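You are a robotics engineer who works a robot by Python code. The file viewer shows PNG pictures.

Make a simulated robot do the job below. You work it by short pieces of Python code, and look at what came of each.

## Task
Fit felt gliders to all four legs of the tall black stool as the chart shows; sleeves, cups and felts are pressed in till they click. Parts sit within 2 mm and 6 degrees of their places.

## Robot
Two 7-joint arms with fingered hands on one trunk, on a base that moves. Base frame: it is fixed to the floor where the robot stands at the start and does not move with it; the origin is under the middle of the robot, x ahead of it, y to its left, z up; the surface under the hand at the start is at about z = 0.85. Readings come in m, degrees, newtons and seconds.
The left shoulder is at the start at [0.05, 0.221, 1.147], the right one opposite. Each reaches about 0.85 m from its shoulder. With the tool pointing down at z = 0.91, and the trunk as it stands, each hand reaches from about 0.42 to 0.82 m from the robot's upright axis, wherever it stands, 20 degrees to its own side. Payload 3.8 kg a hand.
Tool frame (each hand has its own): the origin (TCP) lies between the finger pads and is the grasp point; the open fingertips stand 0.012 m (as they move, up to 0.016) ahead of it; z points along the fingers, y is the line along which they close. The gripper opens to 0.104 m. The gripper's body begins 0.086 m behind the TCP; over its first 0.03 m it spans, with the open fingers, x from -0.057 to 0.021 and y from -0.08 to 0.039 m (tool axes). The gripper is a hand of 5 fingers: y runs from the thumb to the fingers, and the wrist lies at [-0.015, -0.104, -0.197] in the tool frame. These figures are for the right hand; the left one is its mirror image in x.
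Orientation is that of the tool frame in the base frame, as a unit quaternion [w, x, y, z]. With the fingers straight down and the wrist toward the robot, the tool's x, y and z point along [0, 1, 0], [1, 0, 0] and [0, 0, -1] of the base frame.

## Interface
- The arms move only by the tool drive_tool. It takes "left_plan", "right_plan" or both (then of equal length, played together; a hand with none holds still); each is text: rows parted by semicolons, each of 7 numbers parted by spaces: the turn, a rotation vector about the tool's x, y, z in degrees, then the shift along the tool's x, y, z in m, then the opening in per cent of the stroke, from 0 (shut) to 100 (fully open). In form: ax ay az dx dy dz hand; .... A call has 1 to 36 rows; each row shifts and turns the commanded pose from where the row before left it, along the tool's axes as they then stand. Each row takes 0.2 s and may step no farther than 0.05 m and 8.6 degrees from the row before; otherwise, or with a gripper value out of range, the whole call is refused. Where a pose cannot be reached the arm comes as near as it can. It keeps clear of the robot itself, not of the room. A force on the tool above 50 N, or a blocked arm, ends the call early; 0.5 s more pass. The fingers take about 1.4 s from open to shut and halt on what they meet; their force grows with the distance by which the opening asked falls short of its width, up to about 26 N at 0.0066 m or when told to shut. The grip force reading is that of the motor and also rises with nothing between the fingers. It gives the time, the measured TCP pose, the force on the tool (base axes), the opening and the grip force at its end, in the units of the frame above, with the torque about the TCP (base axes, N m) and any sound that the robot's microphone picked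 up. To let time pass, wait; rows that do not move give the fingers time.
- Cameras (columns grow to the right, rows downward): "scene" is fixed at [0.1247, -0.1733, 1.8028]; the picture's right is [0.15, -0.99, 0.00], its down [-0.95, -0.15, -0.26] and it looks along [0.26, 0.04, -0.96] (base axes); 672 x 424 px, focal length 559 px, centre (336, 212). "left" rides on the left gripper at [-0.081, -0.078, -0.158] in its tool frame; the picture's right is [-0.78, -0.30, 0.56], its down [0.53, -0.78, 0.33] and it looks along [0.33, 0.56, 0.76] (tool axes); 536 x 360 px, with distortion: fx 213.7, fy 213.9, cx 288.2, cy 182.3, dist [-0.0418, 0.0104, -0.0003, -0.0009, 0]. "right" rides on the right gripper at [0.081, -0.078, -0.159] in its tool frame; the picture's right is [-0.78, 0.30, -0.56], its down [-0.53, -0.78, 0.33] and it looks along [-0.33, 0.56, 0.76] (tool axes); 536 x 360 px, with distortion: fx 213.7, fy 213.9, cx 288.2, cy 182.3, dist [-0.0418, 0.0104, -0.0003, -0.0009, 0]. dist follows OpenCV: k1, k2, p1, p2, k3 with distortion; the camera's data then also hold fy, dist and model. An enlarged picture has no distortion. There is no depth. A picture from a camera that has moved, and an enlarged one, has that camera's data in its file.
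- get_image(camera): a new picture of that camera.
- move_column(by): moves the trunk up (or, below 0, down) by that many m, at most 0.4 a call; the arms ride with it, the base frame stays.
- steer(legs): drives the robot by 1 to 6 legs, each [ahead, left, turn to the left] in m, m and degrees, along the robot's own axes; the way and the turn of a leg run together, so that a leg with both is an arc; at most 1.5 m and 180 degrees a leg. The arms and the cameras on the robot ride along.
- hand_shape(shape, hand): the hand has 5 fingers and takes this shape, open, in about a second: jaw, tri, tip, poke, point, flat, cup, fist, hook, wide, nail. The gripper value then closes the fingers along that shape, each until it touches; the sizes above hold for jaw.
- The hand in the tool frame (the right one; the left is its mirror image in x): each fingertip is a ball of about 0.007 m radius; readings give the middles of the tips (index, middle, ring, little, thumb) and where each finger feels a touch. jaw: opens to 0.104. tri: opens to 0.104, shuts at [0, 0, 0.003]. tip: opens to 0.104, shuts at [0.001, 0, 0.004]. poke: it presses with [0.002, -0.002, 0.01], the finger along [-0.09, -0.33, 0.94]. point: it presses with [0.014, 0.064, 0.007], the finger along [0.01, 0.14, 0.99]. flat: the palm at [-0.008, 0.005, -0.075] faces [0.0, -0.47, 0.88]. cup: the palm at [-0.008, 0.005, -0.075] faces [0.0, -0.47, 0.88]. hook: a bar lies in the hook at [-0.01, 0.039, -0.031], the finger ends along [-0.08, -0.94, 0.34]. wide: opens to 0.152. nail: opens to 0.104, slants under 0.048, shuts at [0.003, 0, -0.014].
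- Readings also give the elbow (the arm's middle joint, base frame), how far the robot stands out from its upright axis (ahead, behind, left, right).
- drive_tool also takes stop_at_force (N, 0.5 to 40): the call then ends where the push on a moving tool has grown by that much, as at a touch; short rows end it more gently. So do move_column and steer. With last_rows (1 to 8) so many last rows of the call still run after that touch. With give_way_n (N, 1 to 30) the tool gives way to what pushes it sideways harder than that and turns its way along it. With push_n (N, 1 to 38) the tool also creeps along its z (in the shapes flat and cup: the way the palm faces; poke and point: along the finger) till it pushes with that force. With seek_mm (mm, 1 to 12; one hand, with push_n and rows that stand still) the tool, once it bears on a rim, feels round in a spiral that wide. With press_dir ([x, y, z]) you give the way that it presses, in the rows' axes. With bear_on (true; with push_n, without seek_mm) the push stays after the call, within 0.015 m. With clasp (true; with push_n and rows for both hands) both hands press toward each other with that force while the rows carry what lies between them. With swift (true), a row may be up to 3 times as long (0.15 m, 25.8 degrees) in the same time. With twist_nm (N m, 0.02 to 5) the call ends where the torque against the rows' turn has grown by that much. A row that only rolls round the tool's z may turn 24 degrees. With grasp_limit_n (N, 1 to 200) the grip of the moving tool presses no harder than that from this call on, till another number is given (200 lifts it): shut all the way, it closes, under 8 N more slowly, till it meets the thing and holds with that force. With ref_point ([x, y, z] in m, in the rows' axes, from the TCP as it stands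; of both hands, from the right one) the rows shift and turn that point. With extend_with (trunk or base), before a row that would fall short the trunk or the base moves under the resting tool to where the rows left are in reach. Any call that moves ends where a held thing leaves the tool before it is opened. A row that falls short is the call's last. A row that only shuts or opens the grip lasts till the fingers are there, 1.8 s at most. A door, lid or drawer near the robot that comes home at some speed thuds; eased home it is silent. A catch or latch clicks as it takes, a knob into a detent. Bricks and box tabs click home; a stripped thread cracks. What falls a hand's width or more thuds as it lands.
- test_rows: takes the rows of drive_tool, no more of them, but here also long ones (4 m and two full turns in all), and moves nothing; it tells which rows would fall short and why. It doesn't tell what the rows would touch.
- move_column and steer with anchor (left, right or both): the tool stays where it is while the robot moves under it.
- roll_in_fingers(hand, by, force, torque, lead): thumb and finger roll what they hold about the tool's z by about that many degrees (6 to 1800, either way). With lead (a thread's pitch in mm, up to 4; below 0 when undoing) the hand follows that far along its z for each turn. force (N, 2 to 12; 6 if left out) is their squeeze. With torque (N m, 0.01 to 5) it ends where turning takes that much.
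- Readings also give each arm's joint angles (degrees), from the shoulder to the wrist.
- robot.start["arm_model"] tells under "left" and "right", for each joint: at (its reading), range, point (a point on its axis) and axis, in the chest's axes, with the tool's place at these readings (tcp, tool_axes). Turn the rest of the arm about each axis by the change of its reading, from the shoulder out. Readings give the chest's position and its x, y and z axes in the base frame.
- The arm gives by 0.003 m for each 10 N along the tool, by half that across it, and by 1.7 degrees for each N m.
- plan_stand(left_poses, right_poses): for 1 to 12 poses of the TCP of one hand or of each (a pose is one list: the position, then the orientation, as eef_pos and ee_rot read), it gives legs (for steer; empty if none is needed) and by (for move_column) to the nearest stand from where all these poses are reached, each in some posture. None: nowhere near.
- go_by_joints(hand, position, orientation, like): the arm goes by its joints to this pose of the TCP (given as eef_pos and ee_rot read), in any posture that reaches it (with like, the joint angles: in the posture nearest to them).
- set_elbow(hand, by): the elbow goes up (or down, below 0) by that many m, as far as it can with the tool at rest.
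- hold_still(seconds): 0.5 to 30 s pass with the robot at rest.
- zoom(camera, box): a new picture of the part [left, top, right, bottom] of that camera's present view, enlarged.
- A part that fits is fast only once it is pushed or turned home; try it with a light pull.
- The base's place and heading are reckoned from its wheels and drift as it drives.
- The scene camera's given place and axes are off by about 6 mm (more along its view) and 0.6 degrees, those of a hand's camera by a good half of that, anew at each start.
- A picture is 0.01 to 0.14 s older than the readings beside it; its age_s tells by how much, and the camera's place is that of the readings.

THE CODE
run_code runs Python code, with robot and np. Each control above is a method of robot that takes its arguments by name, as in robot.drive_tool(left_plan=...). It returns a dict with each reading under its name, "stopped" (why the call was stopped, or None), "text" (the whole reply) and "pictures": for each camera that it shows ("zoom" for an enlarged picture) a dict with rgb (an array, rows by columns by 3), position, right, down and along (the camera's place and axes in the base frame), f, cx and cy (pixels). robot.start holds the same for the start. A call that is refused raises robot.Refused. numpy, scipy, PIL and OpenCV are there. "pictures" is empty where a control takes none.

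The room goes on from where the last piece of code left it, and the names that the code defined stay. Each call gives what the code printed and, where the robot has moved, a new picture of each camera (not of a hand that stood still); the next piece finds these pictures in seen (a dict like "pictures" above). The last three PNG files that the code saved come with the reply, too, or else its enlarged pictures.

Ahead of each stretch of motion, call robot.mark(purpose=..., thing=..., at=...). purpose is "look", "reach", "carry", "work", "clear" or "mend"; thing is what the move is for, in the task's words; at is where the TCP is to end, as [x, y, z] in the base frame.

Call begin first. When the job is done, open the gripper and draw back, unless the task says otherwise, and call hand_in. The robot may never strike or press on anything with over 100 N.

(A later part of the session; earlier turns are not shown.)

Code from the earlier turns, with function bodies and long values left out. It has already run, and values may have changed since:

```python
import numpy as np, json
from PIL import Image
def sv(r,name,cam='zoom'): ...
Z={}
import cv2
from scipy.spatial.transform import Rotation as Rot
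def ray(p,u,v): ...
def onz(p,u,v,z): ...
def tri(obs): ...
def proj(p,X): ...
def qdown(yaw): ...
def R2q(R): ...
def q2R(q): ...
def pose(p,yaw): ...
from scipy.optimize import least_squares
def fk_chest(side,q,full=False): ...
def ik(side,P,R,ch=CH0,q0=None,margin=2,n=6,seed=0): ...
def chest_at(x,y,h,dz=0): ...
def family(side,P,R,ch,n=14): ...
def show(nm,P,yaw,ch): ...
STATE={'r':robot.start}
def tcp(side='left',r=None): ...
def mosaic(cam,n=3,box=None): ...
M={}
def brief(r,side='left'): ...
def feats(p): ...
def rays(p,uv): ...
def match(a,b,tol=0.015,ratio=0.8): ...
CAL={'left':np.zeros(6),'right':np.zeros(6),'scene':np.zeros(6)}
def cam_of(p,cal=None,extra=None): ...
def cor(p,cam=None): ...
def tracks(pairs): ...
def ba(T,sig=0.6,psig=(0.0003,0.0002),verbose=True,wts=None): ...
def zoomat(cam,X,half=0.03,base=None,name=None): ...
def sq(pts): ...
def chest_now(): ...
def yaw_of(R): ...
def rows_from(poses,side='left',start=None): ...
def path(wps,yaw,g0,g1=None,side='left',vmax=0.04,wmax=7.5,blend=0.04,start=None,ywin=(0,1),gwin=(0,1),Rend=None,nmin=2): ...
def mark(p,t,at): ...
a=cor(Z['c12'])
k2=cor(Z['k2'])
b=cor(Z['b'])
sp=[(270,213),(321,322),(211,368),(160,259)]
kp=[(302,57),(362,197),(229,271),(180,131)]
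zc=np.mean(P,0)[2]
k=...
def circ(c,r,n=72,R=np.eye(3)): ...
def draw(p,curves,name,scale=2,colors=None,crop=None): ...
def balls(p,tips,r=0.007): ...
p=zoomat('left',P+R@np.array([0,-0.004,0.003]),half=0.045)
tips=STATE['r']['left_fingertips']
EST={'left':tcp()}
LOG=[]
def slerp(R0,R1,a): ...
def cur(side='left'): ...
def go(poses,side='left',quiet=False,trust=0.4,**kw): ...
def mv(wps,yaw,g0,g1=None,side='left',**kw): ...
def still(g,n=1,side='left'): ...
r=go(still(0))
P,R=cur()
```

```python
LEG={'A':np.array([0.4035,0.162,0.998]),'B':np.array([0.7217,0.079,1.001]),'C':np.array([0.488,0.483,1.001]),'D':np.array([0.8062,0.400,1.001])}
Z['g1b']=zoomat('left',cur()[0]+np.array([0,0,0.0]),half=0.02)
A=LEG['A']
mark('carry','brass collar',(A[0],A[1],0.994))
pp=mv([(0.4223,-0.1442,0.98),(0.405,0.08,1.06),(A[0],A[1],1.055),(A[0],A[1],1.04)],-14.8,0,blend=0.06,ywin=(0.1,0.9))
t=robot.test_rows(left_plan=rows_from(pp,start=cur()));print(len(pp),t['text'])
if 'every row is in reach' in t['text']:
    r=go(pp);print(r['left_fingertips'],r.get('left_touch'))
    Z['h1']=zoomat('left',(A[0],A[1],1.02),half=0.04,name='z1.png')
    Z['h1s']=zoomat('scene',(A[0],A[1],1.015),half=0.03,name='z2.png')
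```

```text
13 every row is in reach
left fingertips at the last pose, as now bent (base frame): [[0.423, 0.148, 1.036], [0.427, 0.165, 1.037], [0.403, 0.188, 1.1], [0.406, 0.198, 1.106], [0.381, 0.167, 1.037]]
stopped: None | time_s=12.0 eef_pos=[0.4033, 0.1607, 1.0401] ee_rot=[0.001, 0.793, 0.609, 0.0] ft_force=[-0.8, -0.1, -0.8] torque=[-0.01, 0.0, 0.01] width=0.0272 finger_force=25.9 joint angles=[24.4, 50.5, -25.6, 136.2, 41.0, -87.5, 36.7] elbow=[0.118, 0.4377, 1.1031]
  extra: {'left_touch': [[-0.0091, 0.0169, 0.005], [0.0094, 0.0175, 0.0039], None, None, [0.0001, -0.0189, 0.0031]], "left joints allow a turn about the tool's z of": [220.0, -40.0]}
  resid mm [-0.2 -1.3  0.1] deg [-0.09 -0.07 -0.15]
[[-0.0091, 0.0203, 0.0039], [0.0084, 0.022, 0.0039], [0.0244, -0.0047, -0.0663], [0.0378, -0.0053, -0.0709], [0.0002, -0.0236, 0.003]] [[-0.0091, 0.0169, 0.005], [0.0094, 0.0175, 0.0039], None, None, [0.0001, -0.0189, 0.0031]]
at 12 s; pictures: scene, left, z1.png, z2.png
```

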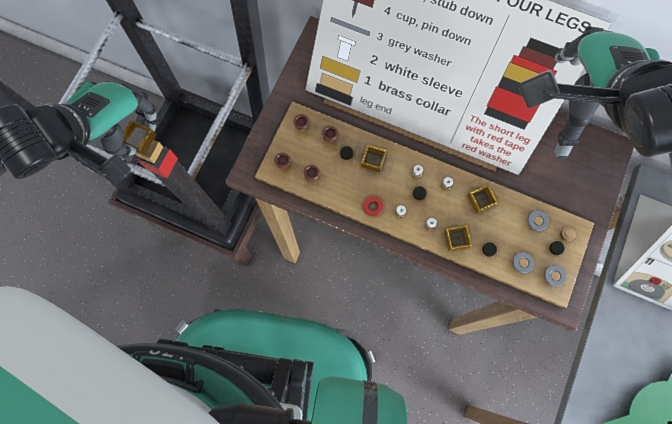

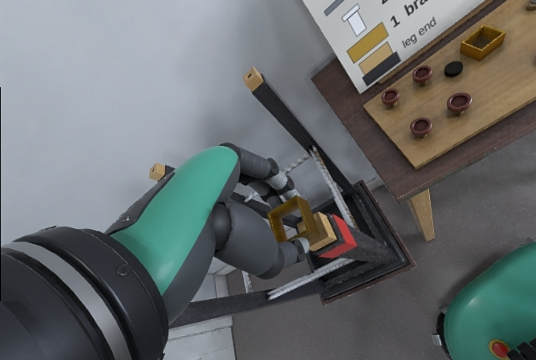

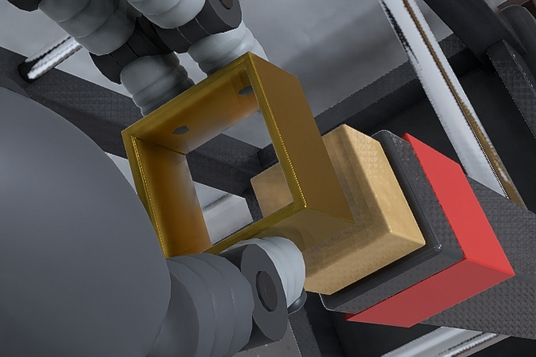

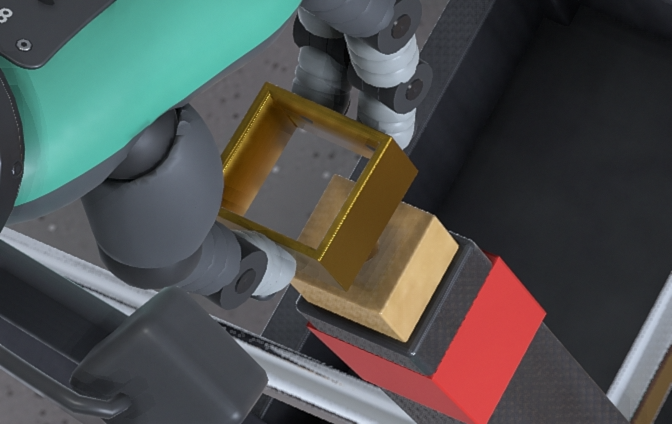

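```python
from scipy.ndimage import map_coordinates,gaussian_filter
def smooth(p,s=0.9):
    if 'sm' not in p:
        g=np.sqrt(p['rgb'].astype(float)/255+0.01)*255
        p['sm']=np.stack([gaussian_filter(g[:,:,i],s) for i in range(3)],2)
    return p['sm']
def edge_search(p,uv,nr,w,pick='best'):
    im=smooth(p);s=np.arange(-w-1,w+1.01,0.25);H,W=im.shape[:2]
    tg=np.c_[-nr[:,1],nr[:,0]];prof=0
    for o in (-1,0,1):
        q=uv[:,None,:]+s[None,:,None]*nr[:,None,:]+o*tg[:,None,:]-0.5
        prof=prof+np.stack([map_coordinates(im[:,:,c],[q[:,:,1],q[:,:,0]],order=1,mode='nearest') for c in range(3)],2)/3
    g=np.linalg.norm(prof[:,4:]-prof[:,:-4],axis=2);ss=s[2:-2]
    gw=g*np.exp(-0.5*(ss/(w*1.0))**2)
    lm=np.zeros_like(g,bool);lm[:,1:-1]=(g[:,1:-1]>=g[:,:-2])&(g[:,1:-1]>=g[:,2:])
    i=np.argmax(gw*lm,1);n=np.arange(len(uv));i=np.clip(i,1,len(ss)-2)
    a,b,c=g[n,i-1],g[n,i],g[n,i+1];off=np.clip(0.5*(a-c)/(a-2*b+c-1e-9),-1,1)*0.25
    ok=lm[n,i]&(uv[:,0]>w+2)&(uv[:,0]<W-w-2)&(uv[:,1]>w+2)&(uv[:,1]<H-w-2)
    return ss[i]+off,b*ok
def seg(a,b,n=24,t0=0.08,t1=0.92):
    a=np.array(a,float);b=np.array(b,float);t=np.linspace(t0,t1,n)[:,None];return a+(b-a)*t,np.tile((b-a)/np.linalg.norm(b-a),(n,1))
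def arc(r,z,a0=0,a1=360,n=60):
    t=np.radians(np.linspace(a0,a1,n,endpoint=False));return np.c_[r*np.cos(t),r*np.sin(t),0*t+z],np.c_[-np.sin(t),np.cos(t),0*t]
def place(E,c,R=np.eye(3)):
    return np.concatenate([e[0] for e in E])@R.T+c,np.concatenate([e[1] for e in E])@R.T
def efit(model,x0,sd,pics,wins=(8,5,3,2),gmin=4,verbose=True,names=None,sig=0.5):
    # model(x) -> per picture (points, tangents) in base frame; pics are corrected pictures
    x0=np.array(x0,float);sd=np.array(sd,float);y=np.zeros(len(x0))
    for w in wins:
        obs=[]
        for p,(X,Tn) in zip(pics,model(x0+y*sd)):
            uv=proj(p,X);t=proj(p,X+1e-4*Tn)-uv;t/=np.linalg.norm(t,axis=1,keepdims=True);nr=np.c_[-t[:,1],t[:,0]]
            d,g=edge_search(p,uv,nr,w);obs.append((uv+d[:,None]*nr,nr,np.clip((g-gmin)/gmin/1.5,0,1)))
        def res(y): return np.concatenate([((proj(p,X)-o[0])*o[1]).sum(1) for p,(X,_),o in zip(pics,model(x0+y*sd),obs)])
        W=np.concatenate([o[2] for o in obs]);rw=np.ones(len(W))
        for sc in (w/2,w/4,max(0.6,w/6)):
            rw=1/(1+(res(y)/max(sc,0.6))**2)
            s=least_squares(lambda y:np.r_[res(y)*W*np.sqrt(rw)/(sig*3),y],y,max_nfev=8);y=s.x
    e=res(y);x=x0+y*sd;C=np.sqrt(np.diag(np.linalg.inv(s.jac.T@s.jac)))*sd
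    good=(W>0.3)&(abs(e)<1.0)
    if verbose: print('  fit: n=%d good=%d rms=%.2f'%(len(e),good.sum(),np.sqrt((e[good]**2).mean())))
    k=0;G=[]
    for o in obs: G.append(good[k:k+len(o[0])]);k+=len(o[0])
    return x,C,G
def overlay(p,X,good,name=None,scale=1.6):
    img=cv2.resize(p['rgb'],None,fx=scale,fy=scale,interpolation=cv2.INTER_CUBIC)
    for q,g in zip(proj(p,X)*scale-0.5,good): cv2.circle(img,tuple(np.round(q*16).astype(int)),16,(0,255,0) if g else (255,0,255),-1,cv2.LINE_AA,4)
    if name: Image.fromarray(img).save(name)
    return img
def Rz(a): return Rot.from_euler('z',a,degrees=True).as_matrix()
def Rxyz(a,b,c): return Rot.from_rotvec(np.radians([a,b,0])).as_matrix()@Rz(c)
def sqpt(w,z): h=w/2;return {'fl':(h,h,z),'fr':(h,-h,z),'nr':(-h,-h,z),'nl':(-h,h,z)}
# initial pose from corners
h=cor(Z['h1']);s=cor(Z['h1s'])
for nm,a,b in [('fl',(122,131),(266,82)),('fr',(250,52),(393,139)),('nr',(305,208),(322,257)),('fr bot',(298,80),(418,171)),('nr bot',(354,223),(346,291)),('ten fr',(344,123),(430,214)),('ten nr',(391,235),(381,314)),('ten nr bot',(426,244),(404,342)),('ten fl',(251,178),(335,175))]:
    print(nm,tri([(h,*a),(s,*b)]))
Image.fromarray(seen['left']['rgb'][:8,:8]).save('z0.png')
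```

```text
fl (array([0.4248, 0.1758, 1.0428]), [0.0003253916477803496, 0.00032539164778032755])
fr (array([0.4152, 0.1416, 1.0418]), [0.00027629749977638835, 0.00027629749977634547])
nr (array([0.3853, 0.1551, 1.0326]), [5.470943901878637e-05, 5.4709439018809805e-05])
fr bot (array([0.416 , 0.1424, 1.0193]), [3.322193220917051e-05, 3.322193220926613e-05])
nr bot (array([0.3816, 0.1525, 1.0194]), [0.00010908171163746388, 0.00010908171163725956])
ten fr (array([0.4131, 0.1458, 0.9951]), [0.0005547253350302576, 0.0005547253350302777])
ten nr (array([0.3878, 0.1562, 0.985 ]), [0.00022825916399328255, 0.00022825916399315147])
ten nr bot (array([0.3852, 0.1537, 0.9717]), [0.00030676584320894345, 0.0003067658432089658])
ten fl (array([0.4214, 0.1743, 0.9928]), [0.00020652112851707462, 0.00020652112851724574])
at 12 s; pictures: z0.png
```

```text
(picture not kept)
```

```python
def collar_edges(wo,wi,h,view='hand'):
    T=sqpt(wo,h);B=sqpt(wo,0);Ti=sqpt(wi,h);Bi=sqpt(wi,0)
    E=[seg(T['fl'],T['fr']),seg(T['nl'],T['fl'],t0=0.35),seg(T['fr'],B['fr'],12,0.15,0.85),seg(B['fr'],B['nr']),seg(B['nr'],B['nl'],8,0.05,0.3),
       seg(Bi['fl'],Bi['fr'],12,0.08,0.55),seg(Bi['nl'],Bi['fl'],12,0.45,0.92),seg(Ti['fr'],Ti['nr']),seg(Ti['nr'],Ti['nl'],12,0.08,0.6)]
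    return E
def tenon_edges(w,h,wl):
    T=sqpt(w,0);B=sqpt(w,-h);L=sqpt(wl,-h)
    return [seg(T['fl'],T['fr'],8,0.05,0.25),seg(T['fl'],T['fr'],6,0.82,0.95),seg(T['nl'],T['fl'],10,0.65,0.95),seg(T['fr'],B['fr'],12,0.15,0.85),seg(B['fr'],B['nr']),seg(B['nr'],B['nl'],20,0.08,0.8)]
def shifted(p,d):
    return d
def nuis(X,Tn,p,d):
    # hand camera pose error d (deg, m), applied to the points
    R=Rot.from_rotvec(np.radians(d[:3])).as_matrix();return (X-p['position'])@R.T+p['position']+d[3:],Tn@R.T
def m_ct(x):
    c=place(collar_edges(*x[10:13]),x[0:3],Rxyz(*x[3:6]));t=place(tenon_edges(x[13],x[14],0.036),x[6:9],Rz(x[9]))
    X=np.r_[c[0],t[0]];Tn=np.r_[c[1],t[1]]
    return [nuis(X,Tn,h,x[15:21]),(X,Tn)]
P,R=cur()
x0=np.r_[0.4025,0.1628,1.0235,0,0,-17, 0.403,0.1628,0.997,-14.8, 0.0355,0.030,0.020,0.0295,0.019, np.zeros(6)]
sd=np.r_[.002,.002,.002,3,3,4, .002,.002,.002,1, .0005,.0005,.001,.0005,.001, .2,.2,.2,.0015,.0015,.0015]
o=m_ct(x0)
Image.fromarray(np.hstack([overlay(h,o[0][0],np.ones(999),scale=424/357*1.0)[:424],overlay(s,o[1][0],np.ones(999),scale=1.0)])).save('z1.png')
```

```text
at 12 s; pictures: z1.png
```

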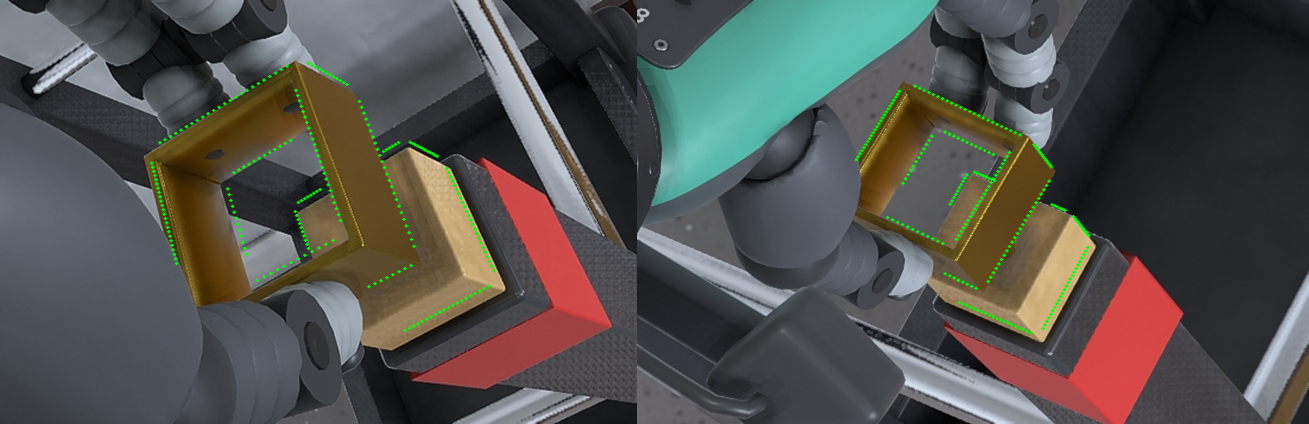

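```python
def corners_ct(x):
    R=Rxyz(*x[3:6]);T=sqpt(x[10],x[12]);B=sqpt(x[10],0);Bi=sqpt(x[11],0);Ti=sqpt(x[11],x[12]);Rt=Rz(x[9]);t=sqpt(x[13],0);tb=sqpt(x[13],-x[14])
    X=[x[:3]+R@np.array(q) for q in (T['fl'],T['fr'],B['fr'],B['nr'],Bi['fl'],Ti['nr'])]+[x[6:9]+Rt@np.array(q) for q in (t['fr'],t['fl'],tb['nr'],tb['fr'])]
    return np.array(X)
uh=np.array([(122,131),(250,52),(298,80),(354,223),(187,153),(295,201),(344,123),(251,178),(426,244),(377,140)]);us=np.array([(266,82),(393,139),(418,171),(346,291),(297,124),(316,249),(430,214),(335,175),(404,342),(458,245)])
sd[12]=sd[14]=0.002
def rs(y):
    x=x0+y*sd;X=corners_ct(x);return np.r_[((proj(h,nuis(X,X,h,x[15:21])[0])-uh)/1.5).ravel(),((proj(s,X)-us)/1.5).ravel(),y]
so=least_squares(rs,np.zeros(len(x0)),loss='soft_l1');x1=x0+so.x*sd;print(x1,(so.fun[:40]*1.5).round(1))
x,C,G=efit(m_ct,x1,sd,[h,s],wins=(4,3,2,2))
def rep(x,C): print(np.round(x,5));print(np.round(C,5))
rep(x,C);o=m_ct(x)
print('offset mm',(x[6:9]-x[0:3])*1e3,'yaw',x[9]-x[5])
Image.fromarray(np.hstack([overlay(h,o[0][0],G[0],scale=424/357*1.2)[:508],overlay(s,o[1][0],G[1],scale=1.2)[:508]])).save('z1.png')
```

```text
[  0.4026   0.1629   1.0235   0.9961  -0.9136 -16.333    0.4022   0.1625   0.9965 -14.7944   0.0353   0.0306   0.0208   0.0294   0.0202   0.0087   0.0292
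   0.0451  -0.0005   0.0005  -0.0002] [ 0.5 -0.9  1.5  0.5 -0.4 -1.   0.4  0.2 -1.   0.9 -0.9  0.1  0.1 -0.2 -0.5  0.6 -0.5 -1.1  1.3  0.4  0.2 -0.9 -0.8 -0.2 -0.8 -0.3  0.7 -0.1  0.6  1.9  0.1
  0.4  3.9  2.1 -1.4 -1.1  0.1 -0.7 -0.9  0.2]
  fit: n=464 good=402 rms=0.33
[  0.4019   0.1623   1.0244   0.5767  -0.0109 -15.8654   0.4024   0.1626   0.9957 -14.7129   0.0356   0.0312   0.0209   0.0297   0.0211   0.0135  -0.0186
   0.0604  -0.0006   0.0008  -0.0003]
[0.0004 0.0004 0.001  0.3371 0.5035 0.2297 0.0004 0.0005 0.0011 0.2815 0.0001 0.0003 0.0003 0.0001 0.0004 0.1292 0.1296 0.1667 0.0006 0.0006 0.0008]
offset mm [  0.5058   0.3129 -28.6785] yaw 1.1524692602060487
at 12 s; pictures: z1.png
```

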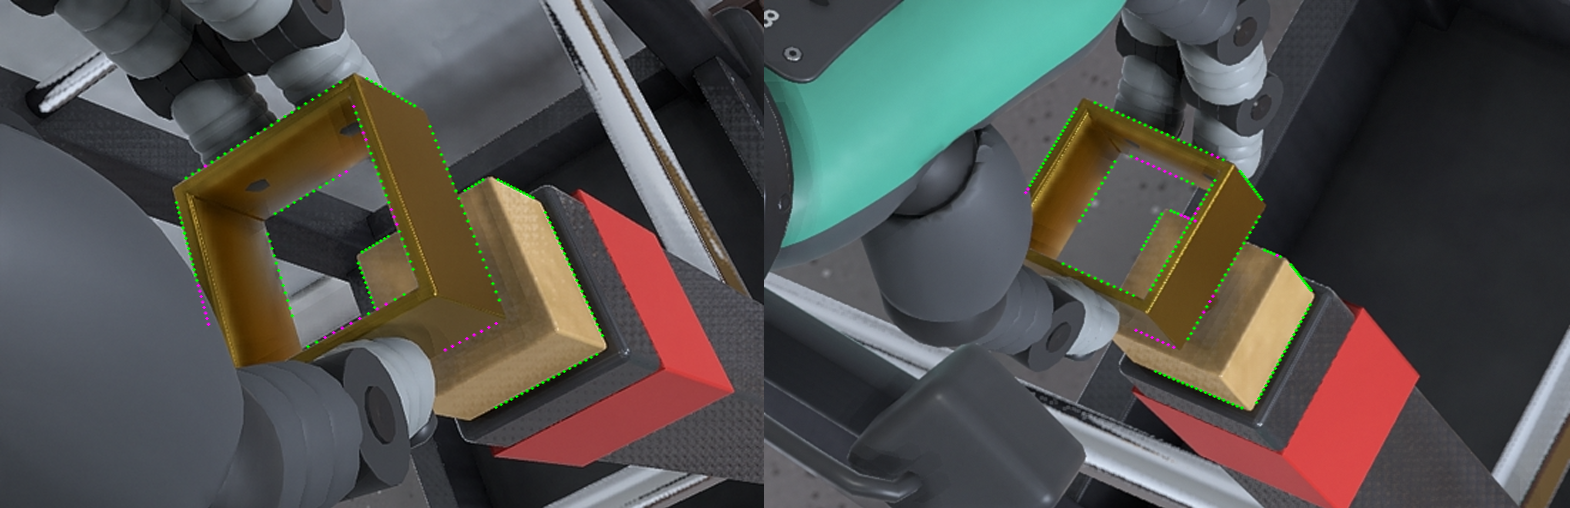

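```python
def tiny(): Image.fromarray(np.zeros((4,4,3),np.uint8)).save('z0.png')
P,R=cur();d=x[6:9]-x[0:3];dy=x[9]-x[5]
COL=dict(wo=0.0356,wi=0.0312,h=0.021,tw=0.0297,th=0.021)
LEG['A']=x[6:9].copy();LEGYAW=-14.7
Rn=Rz(dy)@R;T1=P+np.array([d[0],d[1],-0.015]);T2=P+np.array([d[0],d[1],d[2]-0.021-0.003])
mark('carry','brass collar',T2+[0,0,0.003])
pp=[(T1,Rn,0)]+[(T1+(T2-T1)*a,Rn,0) for a in np.linspace(0,1,9)[1:]]
r=go(pp,stop_at_force=5);print('expected z',T2[2]+0.003,r['left_fingertips'],r.get('left_touch'))
Z['h2']=zoomat('left',LEG['A']-[0,0,0.005],half=0.035,name='z1.png')
```

```text
stopped: stopped in row 9 (left hand): the force on the tool changed by as much as was asked; the commanded pose now lies on the row's line, as far along as the tool got | time_s=14.9 eef_pos=[0.4044, 0.1613, 0.9897] ee_rot=[0.001, 0.788, 0.615, 0.0] ft_force=[-0.3, 0.2, 2.3] torque=[0.01, 0.0, -0.06] width=0.0271 finger_force=26.4 joint angles=[18.1, 50.9, -28.6, 133.9, 33.9, -80.2, 37.4] elbow=[0.0978, 0.4415, 1.0937]
  extra: {'left_touch': [[-0.0094, 0.017, 0.0036], [0.0092, 0.0168, 0.0029], None, None, [-0.0015, -0.0188, 0.0029]], "left joints allow a turn about the tool's z of": [220.0, -50.0], 'stopped in row 9 (left hand)': "the force on the tool changed by as much as was asked; the commanded pose now lies on the row's line, as far along as the tool got"}
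expected z 0.9903615305602264 [[-0.0091, 0.0203, 0.0039], [0.0092, 0.0207, 0.0024], [0.0244, -0.0047, -0.0663], [0.0378, -0.0053, -0.0709], [-0.0014, -0.023, 0.0032]] [[-0.0094, 0.017, 0.0036], [0.0092, 0.0168, 0.0029], None, None, [-0.0015, -0.0188, 0.0029]]
at 15 s; pictures: scene, left, z1.png
```

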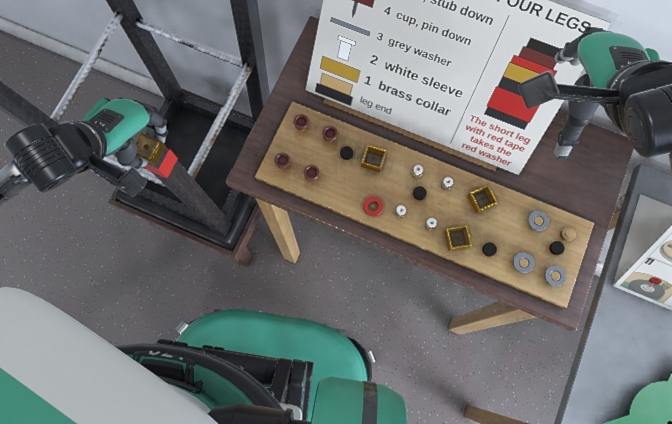

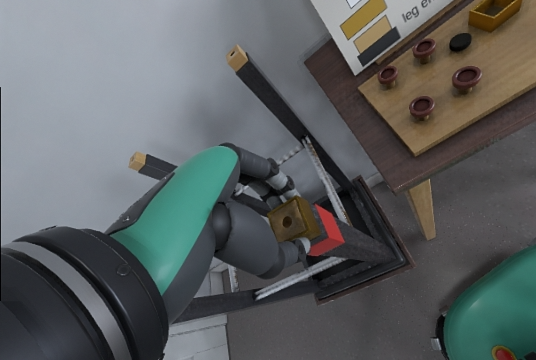

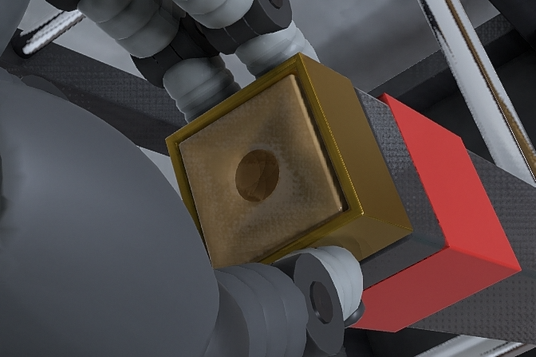

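```python
M['L3']=mosaic('left',3,box=[110,0,536,360])
Z['D1']=zoomat('left',LEG['D'],half=0.03);Z['B2']=zoomat('left',LEG['B'],half=0.03)
ms=[M['L0'],M['L2'],Z['g1'],Z['h1'],Z['h2']]
pos=[];rots=[]
for p in ms:
    P,R=p['tcp'];o,B=cam_of(p,{'left':np.zeros(6)});pos.append(R.T@(o-P));rots.append(R.T@B)
rm=Rot.from_matrix(np.array(rots)).mean().as_matrix()
print(np.array(pos)*1e3,[np.degrees(Rot.from_matrix(rm.T@r).as_rotvec()).round(2) for r in rots])
MNT0=(np.mean(pos,0),rm)
mark('clear','brass collar',cur()[0]+[0,0,0.05])
r=go(still(48),quiet=True)
S=np.array([0.3939,-0.2492,0.8847]);P=cur()[0]
mark('reach','white sleeve',S+[0,0,0.002])
r=go(mv([P+[0,0,0.06],(0.40,0.05,1.06),(S[0],S[1],0.98),S+[0,0,0.03]],-45,48,33,blend=0.06,ywin=(0.15,0.9),gwin=(0.2,0.8)))
print(r['left_fingertips'])
Z['sl']=zoomat('left',S+[0,0,-0.006],half=0.02,name='z1.png')
Z['Aaft']=zoomat('scene',LEG['A'],name='z2.png')
```

```text
[[ -80.2239  -78.3716 -158.0556]
 [ -81.3215  -78.851  -157.8892]
 [ -80.9529  -77.5569 -158.1105]
 [ -80.6988  -79.8889 -158.6287]
 [ -81.4032  -79.0998 -158.4249]] [array([ 0.16, -0.05,  0.01]), array([-0.02,  0.06, -0.02]), array([-0.03,  0.09,  0.04]), array([-0.05, -0.04, -0.05]), array([-0.07, -0.07,  0.03])]
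stopped: None | time_s=20.3 eef_pos=[0.3969, -0.2496, 0.9145] ee_rot=[-0.002, 0.923, 0.385, 0.001] ft_force=[0.1, 0.2, 1.6] torque=[-0.03, 0.02, 0.01] width=0.0325 finger_force=0.0 joint angles=[61.5, -6.9, -86.4, 77.0, 33.9, -61.9, 44.5] elbow=[0.2676, 0.1562, 1.1288]
  extra: {"left joints allow a turn about the tool's z of": [70.0, -40.0]}
[[-0.0096, 0.0244, 0.0039], [0.0092, 0.024, 0.0039], [0.025, -0.0068, -0.0569], [0.0373, -0.0068, -0.0618], [-0.0004, -0.0246, 0.0024]]
at 20 s; pictures: scene, left, z1.png, z2.png
```

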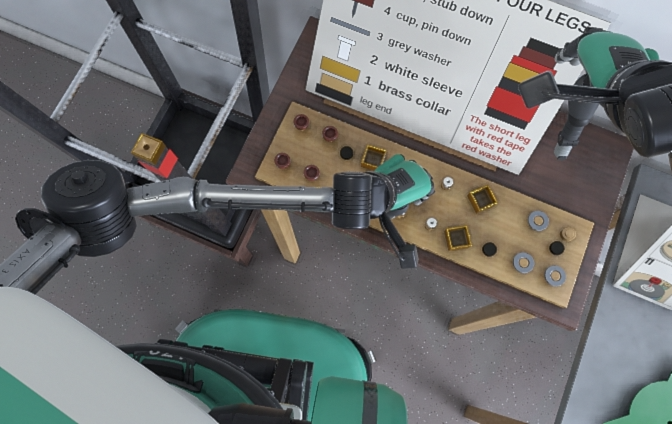

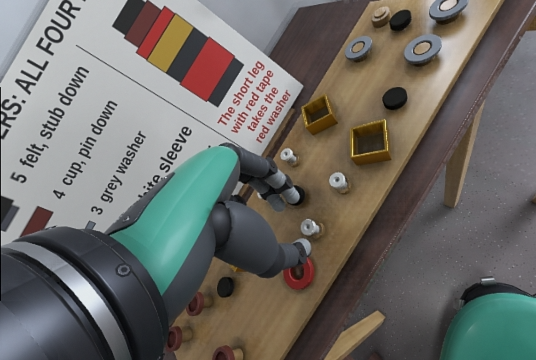

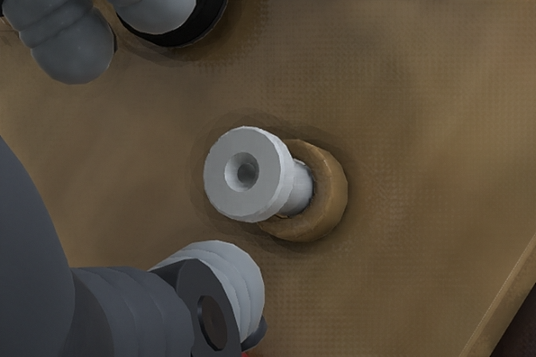

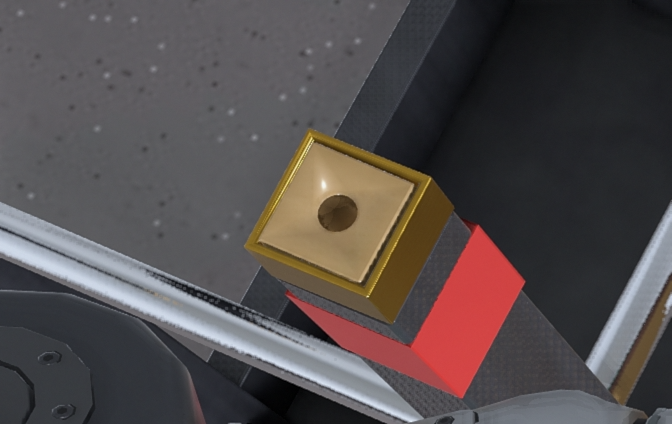

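```python
def go(poses,side='left',quiet=False,trust=0.4,**kw):
    P0,R0=EST[side]
    r=robot.drive_tool(**{side+'_plan':rows_from(poses,side,start=EST[side])},**kw);STATE['r']=r
    P,R=tcp(side,r);Pp,Rp=np.array(poses[-1][0]),poses[-1][1]
    free=r['stopped'] is None and 'push_n' not in kw
    if not quiet:
        print('t=%.1f'%r['time_s'],'stop:',(r['stopped'] or '-')[:110],'| pos',r[side+'_eef_pos'],'F',r.get(side+'_mean force',r[side+'_ft_force']),'w',r[side+'_width'],'ff',r[side+'_finger_force'],'q',r[side+'_joint angles'],'elb',r[side+'_elbow'])
        ex={k:v for k,v in r.items() if k not in robot.start and 'joints allow' not in k and 'mean force' not in k and not k.startswith('stopped') and not k.startswith('right')}
        if ex: print('  ',ex)
        print('   resid mm',((P-Pp)*1e3).round(1),'deg',np.degrees(Rot.from_matrix(R@Rp.T).as_rotvec()).round(2))
    LOG.append((Pp,Rp,P,R,free))
    dR=np.degrees(Rot.from_matrix(R@Rp.T).magnitude())
    Rn=slerp(Rp,R,0.3) if dR<1.2 else R
    if free and np.linalg.norm(P-Pp)<0.0025: EST[side]=(Pp+trust*(P-Pp),Rn)
    elif not free and np.linalg.norm((P-Pp)[:2])<0.0015 and 'seek_mm' not in kw: EST[side]=(np.r_[(Pp+trust*(P-Pp))[:2],P[2]],Rn)
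    else: EST[side]=(P,Rn)
    return r
def handcam(p,pose=None):
    P,R=pose or p.get('est') or cur();c=CAL['left'];B=R@MNT0[1];o=P+R@MNT0[0]+B@c[3:];B=B@Rot.from_rotvec(c[:3]).as_matrix()
    q=dict(p);q.update(position=o,right=B[:,0],down=B[:,1],along=B[:,2],est=(P,R),corrected=True);return q
def look(X,half=0.02,name=None):
    p=zoomat('left',X,half=half,name=name);return handcam(p,cur())
def cyl(r,z1,z0,c,p,top=(0,360),bot=(-75,75),sides=True,n=48):
    # outline of an upright cylinder; angles are counted from the direction to the camera
    v=p['position']-c;a=np.degrees(np.arctan2(v[1],v[0]));E=[]
    if top: E.append(arc(r,z1,a+top[0],a+top[1],max(6,int(n*(top[1]-top[0])/360))))
    if bot: E.append(arc(r,z0,a+bot[0],a+bot[1],max(6,int(n*(bot[1]-bot[0])/360))))
    if sides:
        for sgn in (-1,1):
            b=np.radians(a)+sgn*np.arccos(min(1,r/np.hypot(v[0],v[1])));q=np.array([r*np.cos(b),r*np.sin(b),0])
            E.append(seg(q+[0,0,z0],q+[0,0,z1],max(3,int(abs(z1-z0)*1000)),0.15,0.85))
    return E
def show(ps,os,Gs,name='z1.png',crop=True,scale=1.5,pad=35):
    ims=[]
    for p,o,g in zip(ps,os,Gs):
        im=overlay(p,o[0],g,scale=scale);uv=proj(p,o[0])*scale
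        if crop:
            a=np.maximum(0,uv.min(0)-pad).astype(int);b=(uv.max(0)+pad).astype(int);im=im[a[1]:b[1],a[0]:b[0]]
        ims.append(im)
    H=max(i.shape[0] for i in ims)
    Image.fromarray(np.hstack([np.pad(i,((0,H-i.shape[0]),(0,4),(0,0))) for i in ims])).save(name)
EST['left']=(cur()[0],slerp(qdown(-45),cur()[1],0.6))
hp=handcam(Z['sl']);k2=cor(Z['k2']);sb=cor(Z['b'])
print(onz(hp,243,172,0.8847),tri([(hp,243,172),(sb,220,221)]),tri([(hp,243,172),(k2,348,103)]))
def m_sl(x):
    c=x[:3];out=[]
    for i,p in enumerate([hp,k2,sb]):
        E=cyl(x[3],0,-x[4],c,p,top=(100,260),bot=(-80,80),sides=False)+cyl(x[6],0,0,c,p,bot=None,sides=False,n=24)
        if i<2: E+=cyl(x[5],-0.008,-0.014,c,p,top=None,bot=None)
        X,Tn=place(E,c);out.append((X+(x[7+3*i:10+3*i] if i<2 else 0),Tn))
    return out
c0=onz(sb,220,221,0.8847)
x0=np.r_[c0,0.0075,0.004,0.0048,0.003,onz(hp,243,172,0.8847)-c0,onz(k2,348,103,0.8847)-c0];sd=np.r_[.001,.001,.002,.001,.001,.001,.001,[.001]*6]
x,C,G=efit(m_sl,x0,sd,[hp,k2,sb],wins=(6,4,3,2));rep(x,C);show([hp,k2,sb],m_sl(x),G,scale=2.2)
```

```text
[ 0.3953 -0.2491  0.8847] (array([ 0.393 , -0.249 ,  0.8885]), [0.000140492546742628, 0.0001404925467427456]) (array([ 0.394 , -0.2489,  0.8857]), [0.0006500551863552416, 0.0006500551863550245])
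  fit: n=222 good=179 rms=0.35
[ 0.3944 -0.2495  0.8846  0.0078  0.0043  0.0049  0.0033  0.0011  0.0005  0.      0.      0.0003 -0.0002]
[0.0004 0.0002 0.0012 0.0001 0.0003 0.0001 0.0001 0.0005 0.0002 0.0008 0.0003 0.0007 0.0008]
at 20 s; pictures: z1.png
```

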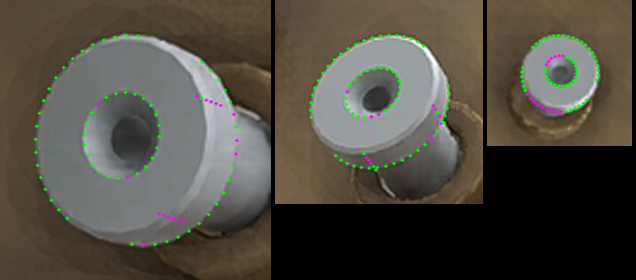

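```python
SLV=dict(r=0.0079,t=0.0043,rb=0.0049,rh=0.0033)
S=x[:3]+x[7:10];R=qdown(-45)
Tg=S-R@np.array([0,0.0018,0])+[0,0,-0.0022+0.0035]
print(Tg)
mark('reach','white sleeve',Tg)
r=go(mv([Tg+[0,0,0.012],Tg],-45,33,28,vmax=0.015,blend=0.008))
r=go(still(0),grasp_limit_n=14);print(r['left_fingertips'])
Z['g2']=look(S+[0,0,-0.005],name='z1.png')
```

```text
[ 0.3942 -0.2477  0.8859]
t=21.1 stop: - | pos [0.3938, -0.2485, 0.8851] F [0.4, -0.5, 0.2] w 0.0274 ff 0.0 q [58.6, -6.8, -87.9, 74.9, 31.3, -58.5, 45.1] elb [0.2589, 0.1594, 1.1175]
   resid mm [-0.4 -0.8 -0.8] deg [-0.3   0.12  0.28]
t=22.8 stop: - | pos [0.3939, -0.2484, 0.8853] F [-0.3, -0.25, 0.06] w 0.0044 ff 13.9 q [58.6, -6.8, -87.9, 74.9, 31.3, -58.6, 45.1] elb [0.2589, 0.1594, 1.1175]
   {'left_touch': [[-0.0052, 0.0043, 0.0017], [0.004, 0.004, 0.0016], None, None, [0.0001, -0.0019, 0.0015]]}
   resid mm [-0.2 -0.4 -0.3] deg [-0.17 -0.02  0.2 ]
[[-0.0095, 0.0073, 0.0037], [0.0089, 0.0072, 0.003], [0.0256, -0.0064, -0.061], [0.0354, -0.0079, -0.066], [-0.0003, -0.007, 0.002]]
at 23 s; pictures: scene, left, z1.png
```

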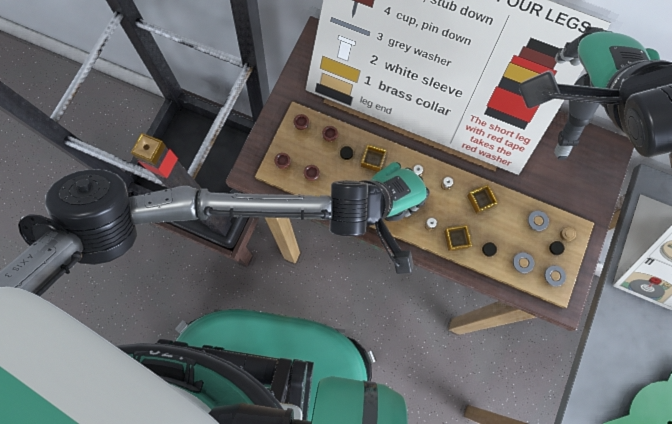

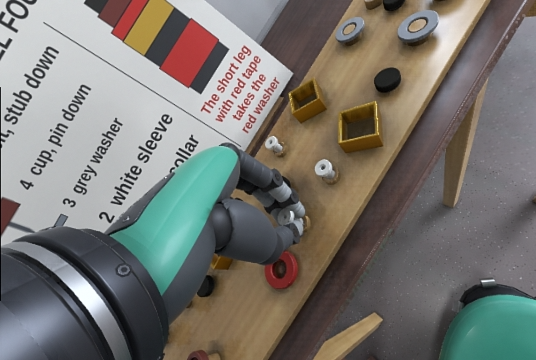

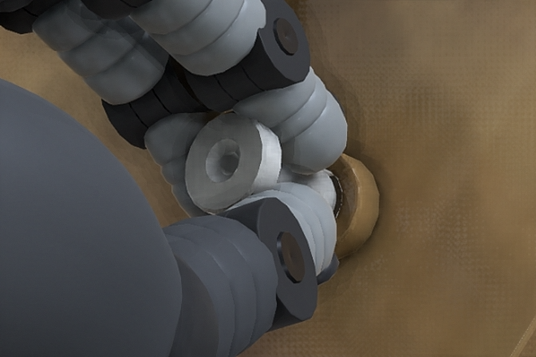

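```python
g=Z['g2'];P,R=cur()
Z['g2r']=cor(zoomat('right',S,half=0.02,name='z2.png'))
Z['g2s']=cor(zoomat('scene',S,half=0.02))
def m_held(x):
    Rs=Rxyz(x[3],x[4],0);c=x[:3]
    E=cyl(SLV['r']-0.0002,0,-SLV['t'],c,g,top=(0,360),bot=None,sides=False)+cyl(SLV['rh'],0,0,c,g,bot=None,sides=False,n=24)
    return [place(E,c,Rs)]
for z in (0.8846,0.889,0.893):
    c=onz(g,225,163,z);print(z,c,R.T@(c-P))
c0=onz(g,225,163,0.89)
x,C,G=efit(m_held,np.r_[c0,0,0],[.003,.003,.004,10,10],[g],wins=(8,6,4,3,2));rep(x,C);print('tool',R.T@(x[:3]-P))
tips=STATE['r']['left_fingertips'];g['tcp']=cur()
im=overlay(g,m_held(x)[0][0],G[0],scale=1.6)
for X in [circ(S,0.0079),circ(S-[0,0,0.0165],0.0095),circ(S-[0,0,0.0226],0.0095)]:
    cv2.polylines(im,[np.round((proj(g,X)*1.6-.5)*16).astype(np.int32)],True,(255,0,0),1,cv2.LINE_AA,4)
for t in (tips[0],tips[1],tips[4]):
    X=P+R@np.array(t);uv=proj(g,X)[0]*1.6;cv2.circle(im,tuple(uv.astype(int)),int(1.6*0.007*g['f']/((X-g['position'])@g['along'])),(0,200,255),1)
Image.fromarray(im[60:520,160:700]).save('z1.png')
```

```text
0.8846 [ 0.402  -0.2493  0.8846] [0.0048 0.0065 0.0009]
0.889 [ 0.3986 -0.2493  0.889 ] [ 0.0025  0.0041 -0.0035]
0.893 [ 0.3956 -0.2493  0.893 ] [ 0.0003  0.0019 -0.0075]
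  fit: n=72 good=51 rms=0.40
[ 0.3968 -0.2494  0.8921  1.3577  8.0166]
[0.0013 0.0001 0.0017 0.9876 1.0258]
tool [ 0.0011  0.0029 -0.0066]
at 23 s; pictures: z2.png, z1.png
```

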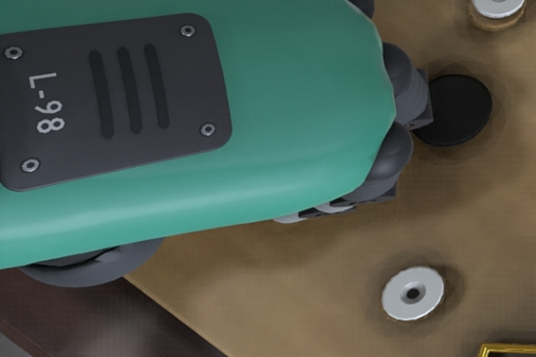

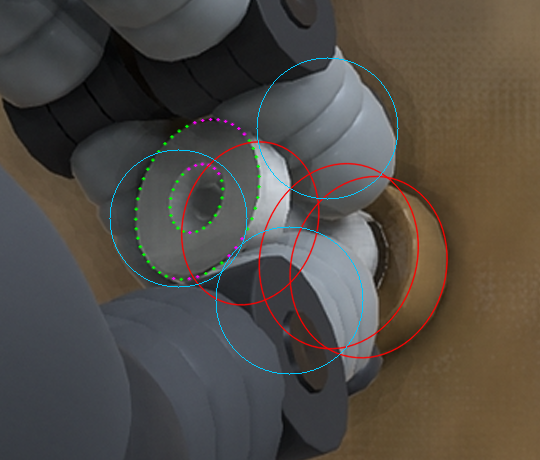

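```python
P1,R1=Z['h1']['tcp'];hh=handcam(Z['h1'],(P1,R1))
def m_c(x): return [place(collar_edges(COL['wo'],COL['wi'],0.0209),x[:3],Rxyz(*x[3:6]))]
c0=np.array([0.4019,0.1623,1.0244])+(hh['position']-h['position'])-[-0.0006,0.0008,-0.0003]*np.array(-1)
xc,C,G=efit(m_c,np.r_[c0,0.5,0,-15.9],[.002,.002,.002,1,1,1],[hh],wins=(8,6,4,3,2));rep(xc,C)
Rc=Rxyz(*xc[3:6]);print('collar bottom centre in tool',R1.T@(xc[:3]-P1))
for uv in [(181,130),(245,91)]:
    o,d=ray(hh,*uv);n=Rc[:,0];q=xc[:3]+n*0.0153;X=o+d*((q-o)@n)/(d@n);print('mark in tool',R1.T@(X-P1))
im=cv2.resize(Z['g2']['rgb'][70:300,130:400],None,fx=3,fy=3,interpolation=cv2.INTER_CUBIC);Image.fromarray(im).save('z1.png')
```

```text
fit: n=152 good=122 rms=0.35
[  0.4023   0.1625   1.0239   0.5468  -0.1286 -15.8616]
[0.0003 0.0001 0.0004 0.2338 0.2961 0.2559]
collar bottom centre in tool [ 0.0015 -0.0014  0.0162]
mark in tool [0.0093 0.014  0.0044]
mark in tool [-0.0086  0.0137  0.0045]
at 23 s; pictures: z1.png
```

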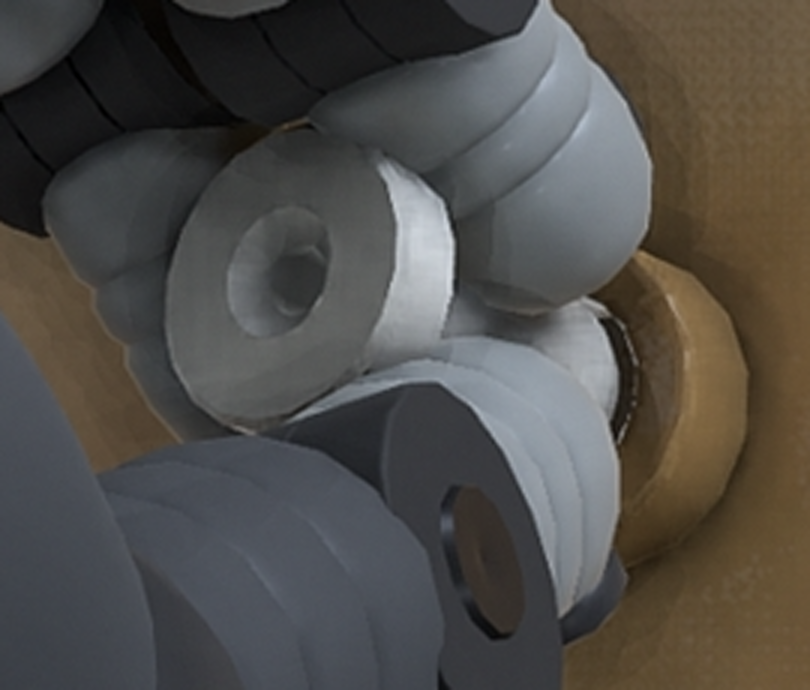

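```python
P=cur()[0];A=LEG['A'];R=qdown(-45)
Tg=A-R@np.array([0,0.0028,0])+[0,0,0.036]
mark('carry','white sleeve',Tg-[0,0,0.025])
pp=mv([P+[0,0,0.09],(0.40,0.07,1.055),Tg+[0,0,0.02],Tg],-45,0,blend=0.06)
pp=[(P+[0,0,0.004],R,0)]+pp[1:] if pp[0][0][2]<P[2]+0.004 else pp
r=go(pp);print(r['left_fingertips'])
Z['h3']=look(A+[0,0,0.018],half=0.025,name='z1.png')
Z['h3s']=cor(zoomat('scene',A+[0,0,0.018],half=0.02,name='z2.png'))
```

```text
t=26.2 stop: - | pos [0.3982, 0.1657, 1.033] F [-0.2, 0.7, -0.4] w 0.0029 ff 14.5 q [61.9, 74.5, -66.0, 129.7, 74.3, -54.5, 10.7] elb [0.1163, 0.4959, 1.2326]
   {'left_touch': [[-0.0054, 0.006, 0.0018], [0.0054, 0.0045, 0.0017], None, None, [-0.0009, -0.0023, 0.0013]]}
   resid mm [-2.3  1.1  1.3] deg [ 0.15 -0.06  0.18]
[[-0.0076, 0.0066, 0.004], [0.0097, 0.0049, 0.0029], [0.025, -0.0039, -0.0653], [0.0365, -0.0049, -0.0706], [-0.0003, -0.007, 0.002]]
at 26 s; pictures: scene, left, z1.png, z2.png
```

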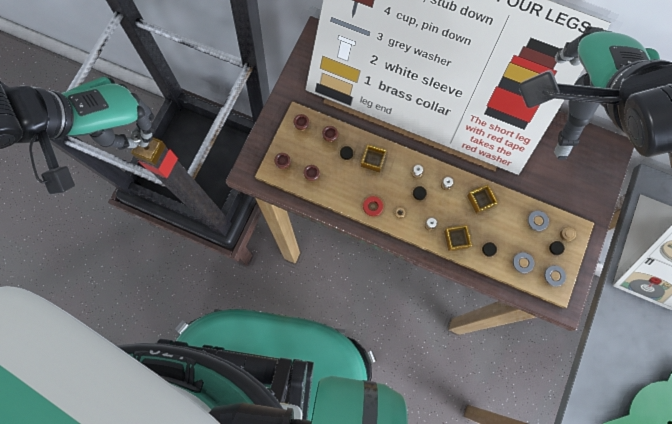

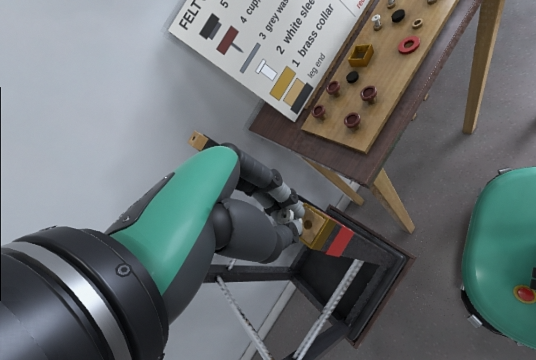

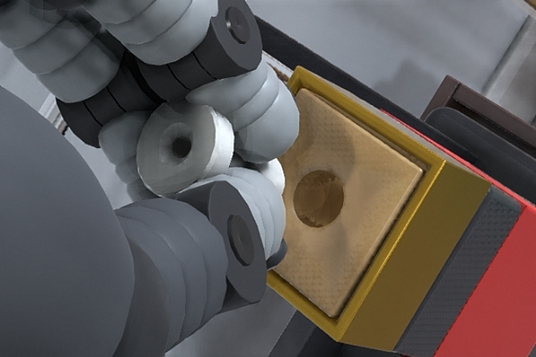

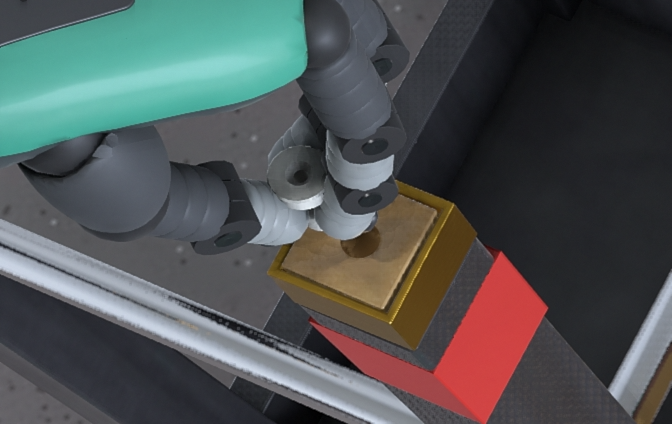

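```python
KF={'left':np.diag([0.0005**2]*3+[np.radians(0.1)**2]*3)}
EST['left']=(tcp()[0],Rz(0.25)@cur()[1])
def skew(v): return np.array([[0,-v[2],v[1]],[v[2],0,-v[0]],[-v[1],v[0],0]])
def go(poses,side='left',quiet=False,**kw):
    P0,R0=EST[side]
    r=robot.drive_tool(**{side+'_plan':rows_from(poses,side,start=EST[side])},**kw);STATE['r']=r
    P,R=tcp(side,r);Pp,Rp=np.array(poses[-1][0]),poses[-1][1]
    free=r['stopped'] is None and 'push_n' not in kw
    e=np.r_[P-Pp,Rot.from_matrix(R@Rp.T).as_rotvec()]
    if not quiet:
        print('t=%.1f'%r['time_s'],'stop:',(r['stopped'] or '-')[:110],'| pos',r[side+'_eef_pos'],'F',r.get(side+'_mean force',r[side+'_ft_force']),'w',r[side+'_width'],'ff',r[side+'_finger_force'],'q',r[side+'_joint angles'],'elb',r[side+'_elbow'])
        ex={k:v for k,v in r.items() if k not in robot.start and 'joints allow' not in k and 'mean force' not in k and not k.startswith('stopped') and not k.startswith('right')}
        if ex: print('  ',ex)
        print('   resid mm',(e[:3]*1e3).round(1),'deg',np.degrees(e[3:]).round(2))
    LOG.append((Pp,Rp,P,R,free))
    F=np.eye(6);F[:3,3:]=-skew(Pp-P0);L=np.linalg.norm(Pp-P0)
    C=F@KF[side]@F.T+np.diag([(0.0001+0.001*L)**2]*3+[np.radians(0.02+0.1*L)**2]*3)
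    if not free: C[2,2]+=0.02**2
    if 'seek_mm' in kw or 'give_way_n' in kw or np.linalg.norm(e[:2])>0.004: C[0,0]+=0.01**2;C[1,1]+=0.01**2
    if abs(e[2])>0.004: C[2,2]+=0.02**2
    if np.degrees(np.linalg.norm(e[3:]))>1.2: C[3:,3:]+=np.eye(3)*np.radians(2)**2
    K=C@np.linalg.inv(C+np.diag([0.0005**2]*3+[np.radians(0.2)**2]*3));d=K@e;KF[side]=(np.eye(6)-K)@C
    EST[side]=(Pp+d[:3],Rot.from_rotvec(d[3:]).as_matrix()@Rp)
    return r
hp=handcam(Z['h3'],cur());sp=Z['h3s'];P,R=cur()
print('flange',tri([(hp,175,147),(sp,298,173)]),'hole',tri([(hp,319,198),(sp,361,239)]),onz(hp,319,198,A[2]),onz(sp,361,239,A[2]))
def legtop_edges(p,c,hole=(0,360),wo=None,which=('r','n')):
    E=[arc(0.0052,0,hole[0],hole[1],36)]
    return E
def m_s(x):
    Rs=Rxyz(x[3],x[4],0);c=x[:3];out=[]
    for i,p in enumerate([hp,sp]):
        E=cyl(x[14],0,0,c,p,top=(0,360),bot=None,sides=False)+cyl(x[15],0,0,c,p,bot=None,sides=False,n=24)+cyl(x[14]+0.0004,0,-SLV['t'],c,p,top=None,bot=(-60,20),sides=False)
        a=place(E,c,Rs);b=place([arc(x[8],0,n=36)],x[5:8])
        X,Tn=np.r_[a[0],b[0]],np.r_[a[1],b[1]]
        out.append((X+(x[9:12] if i==0 else 0),Tn))
    return out
dn=onz(hp,319,198,A[2])-onz(sp,361,239,A[2]);c0=onz(hp,175,147,P[2]+0.0075)-dn
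x0=np.r_[c0,0,0,onz(sp,361,239,A[2]),0.0052,dn,0,0,0.0075,0.0033];sd=np.r_[.002,.002,.003,10,10,.001,.001,.001,.0005,[.001]*3,1,1,.0002,.0002]
x,C,G=efit(m_s,x0,sd,[hp,sp],wins=(8,6,4,3,2));rep(x,C);show([hp,sp],m_s(x),G,scale=2.5)
ax=Rxyz(x[3],x[4],0)@[0,0,-1];print('top in tool',R.T@(x[:3]+x[9:12]-P),'axis in tool',R.T@ax,'at touch height',R.T@(x[:3]+x[9:12]+ax*0.009-P))
```

```text
flange (array([0.4028, 0.1641, 1.0379]), [0.00011102410474243376, 0.00011102410474244825]) hole (array([0.4039, 0.1639, 0.9912]), [8.465502859611177e-05, 8.465502859633554e-05]) [0.4011 0.1639 0.9957] [0.4024 0.1621 0.9957]
  fit: n=236 good=145 rms=0.41
[ 0.4015  0.1623  1.0412  0.754   4.6738  0.4022  0.1622  0.9956  0.0051 -0.0011  0.0018  0.0001 -0.     -0.      0.0075  0.0033]
[0.0003 0.0003 0.0007 1.2234 1.1352 0.0003 0.0003 0.0008 0.0001 0.0005 0.0003 0.0007 1.     1.     0.0001 0.0001]
top in tool [ 0.0004  0.0027 -0.0084] axis in tool [-0.0487 -0.0668  0.9966] at touch height [-0.      0.0021  0.0006]
at 26 s; pictures: z1.png
```

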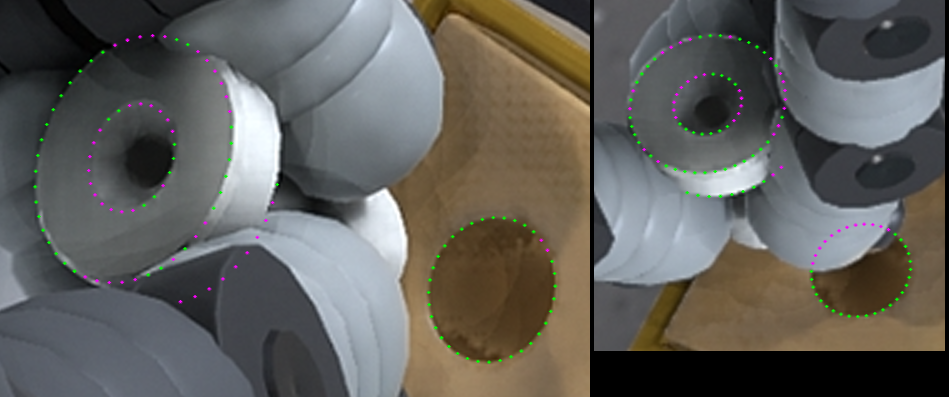

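```python
def dist_to_curve(p,X,q):
    uv=proj(p,X);return np.array([np.linalg.norm(uv-a,axis=1).min() for a in q])
# picked points of the lower end's outline
Image.fromarray(np.hstack([cv2.resize(hp['rgb'][130:230,210:310],None,fx=5,fy=5,interpolation=cv2.INTER_CUBIC),cv2.resize(sp['rgb'][170:270,270:370],None,fx=5,fy=5,interpolation=cv2.INTER_CUBIC)])).save('z2.png')
Rs=Rxyz(x[3],x[4],0)
ims=[]
for p,off,box in [(hp,x[9:12],(210,130)),(sp,0,(270,170))]:
    im=cv2.resize(p['rgb'][box[1]:box[1]+100,box[0]:box[0]+100],None,fx=5,fy=5,interpolation=cv2.INTER_CUBIC)
    for L,col in [(0.020,(255,0,0)),(0.022,(0,255,0)),(0.024,(0,128,255))]:
        X=circ(x[:3]+off+Rs@[0,0,-L],0.0047,R=Rs);cv2.polylines(im,[np.round(((proj(p,X)-box)*5-.5)*16).astype(np.int32)],True,col,1,cv2.LINE_AA,4)
    ims.append(im)
Image.fromarray(np.hstack(ims)).save('z2.png')
```

```text
at 26 s; pictures: z2.png
```

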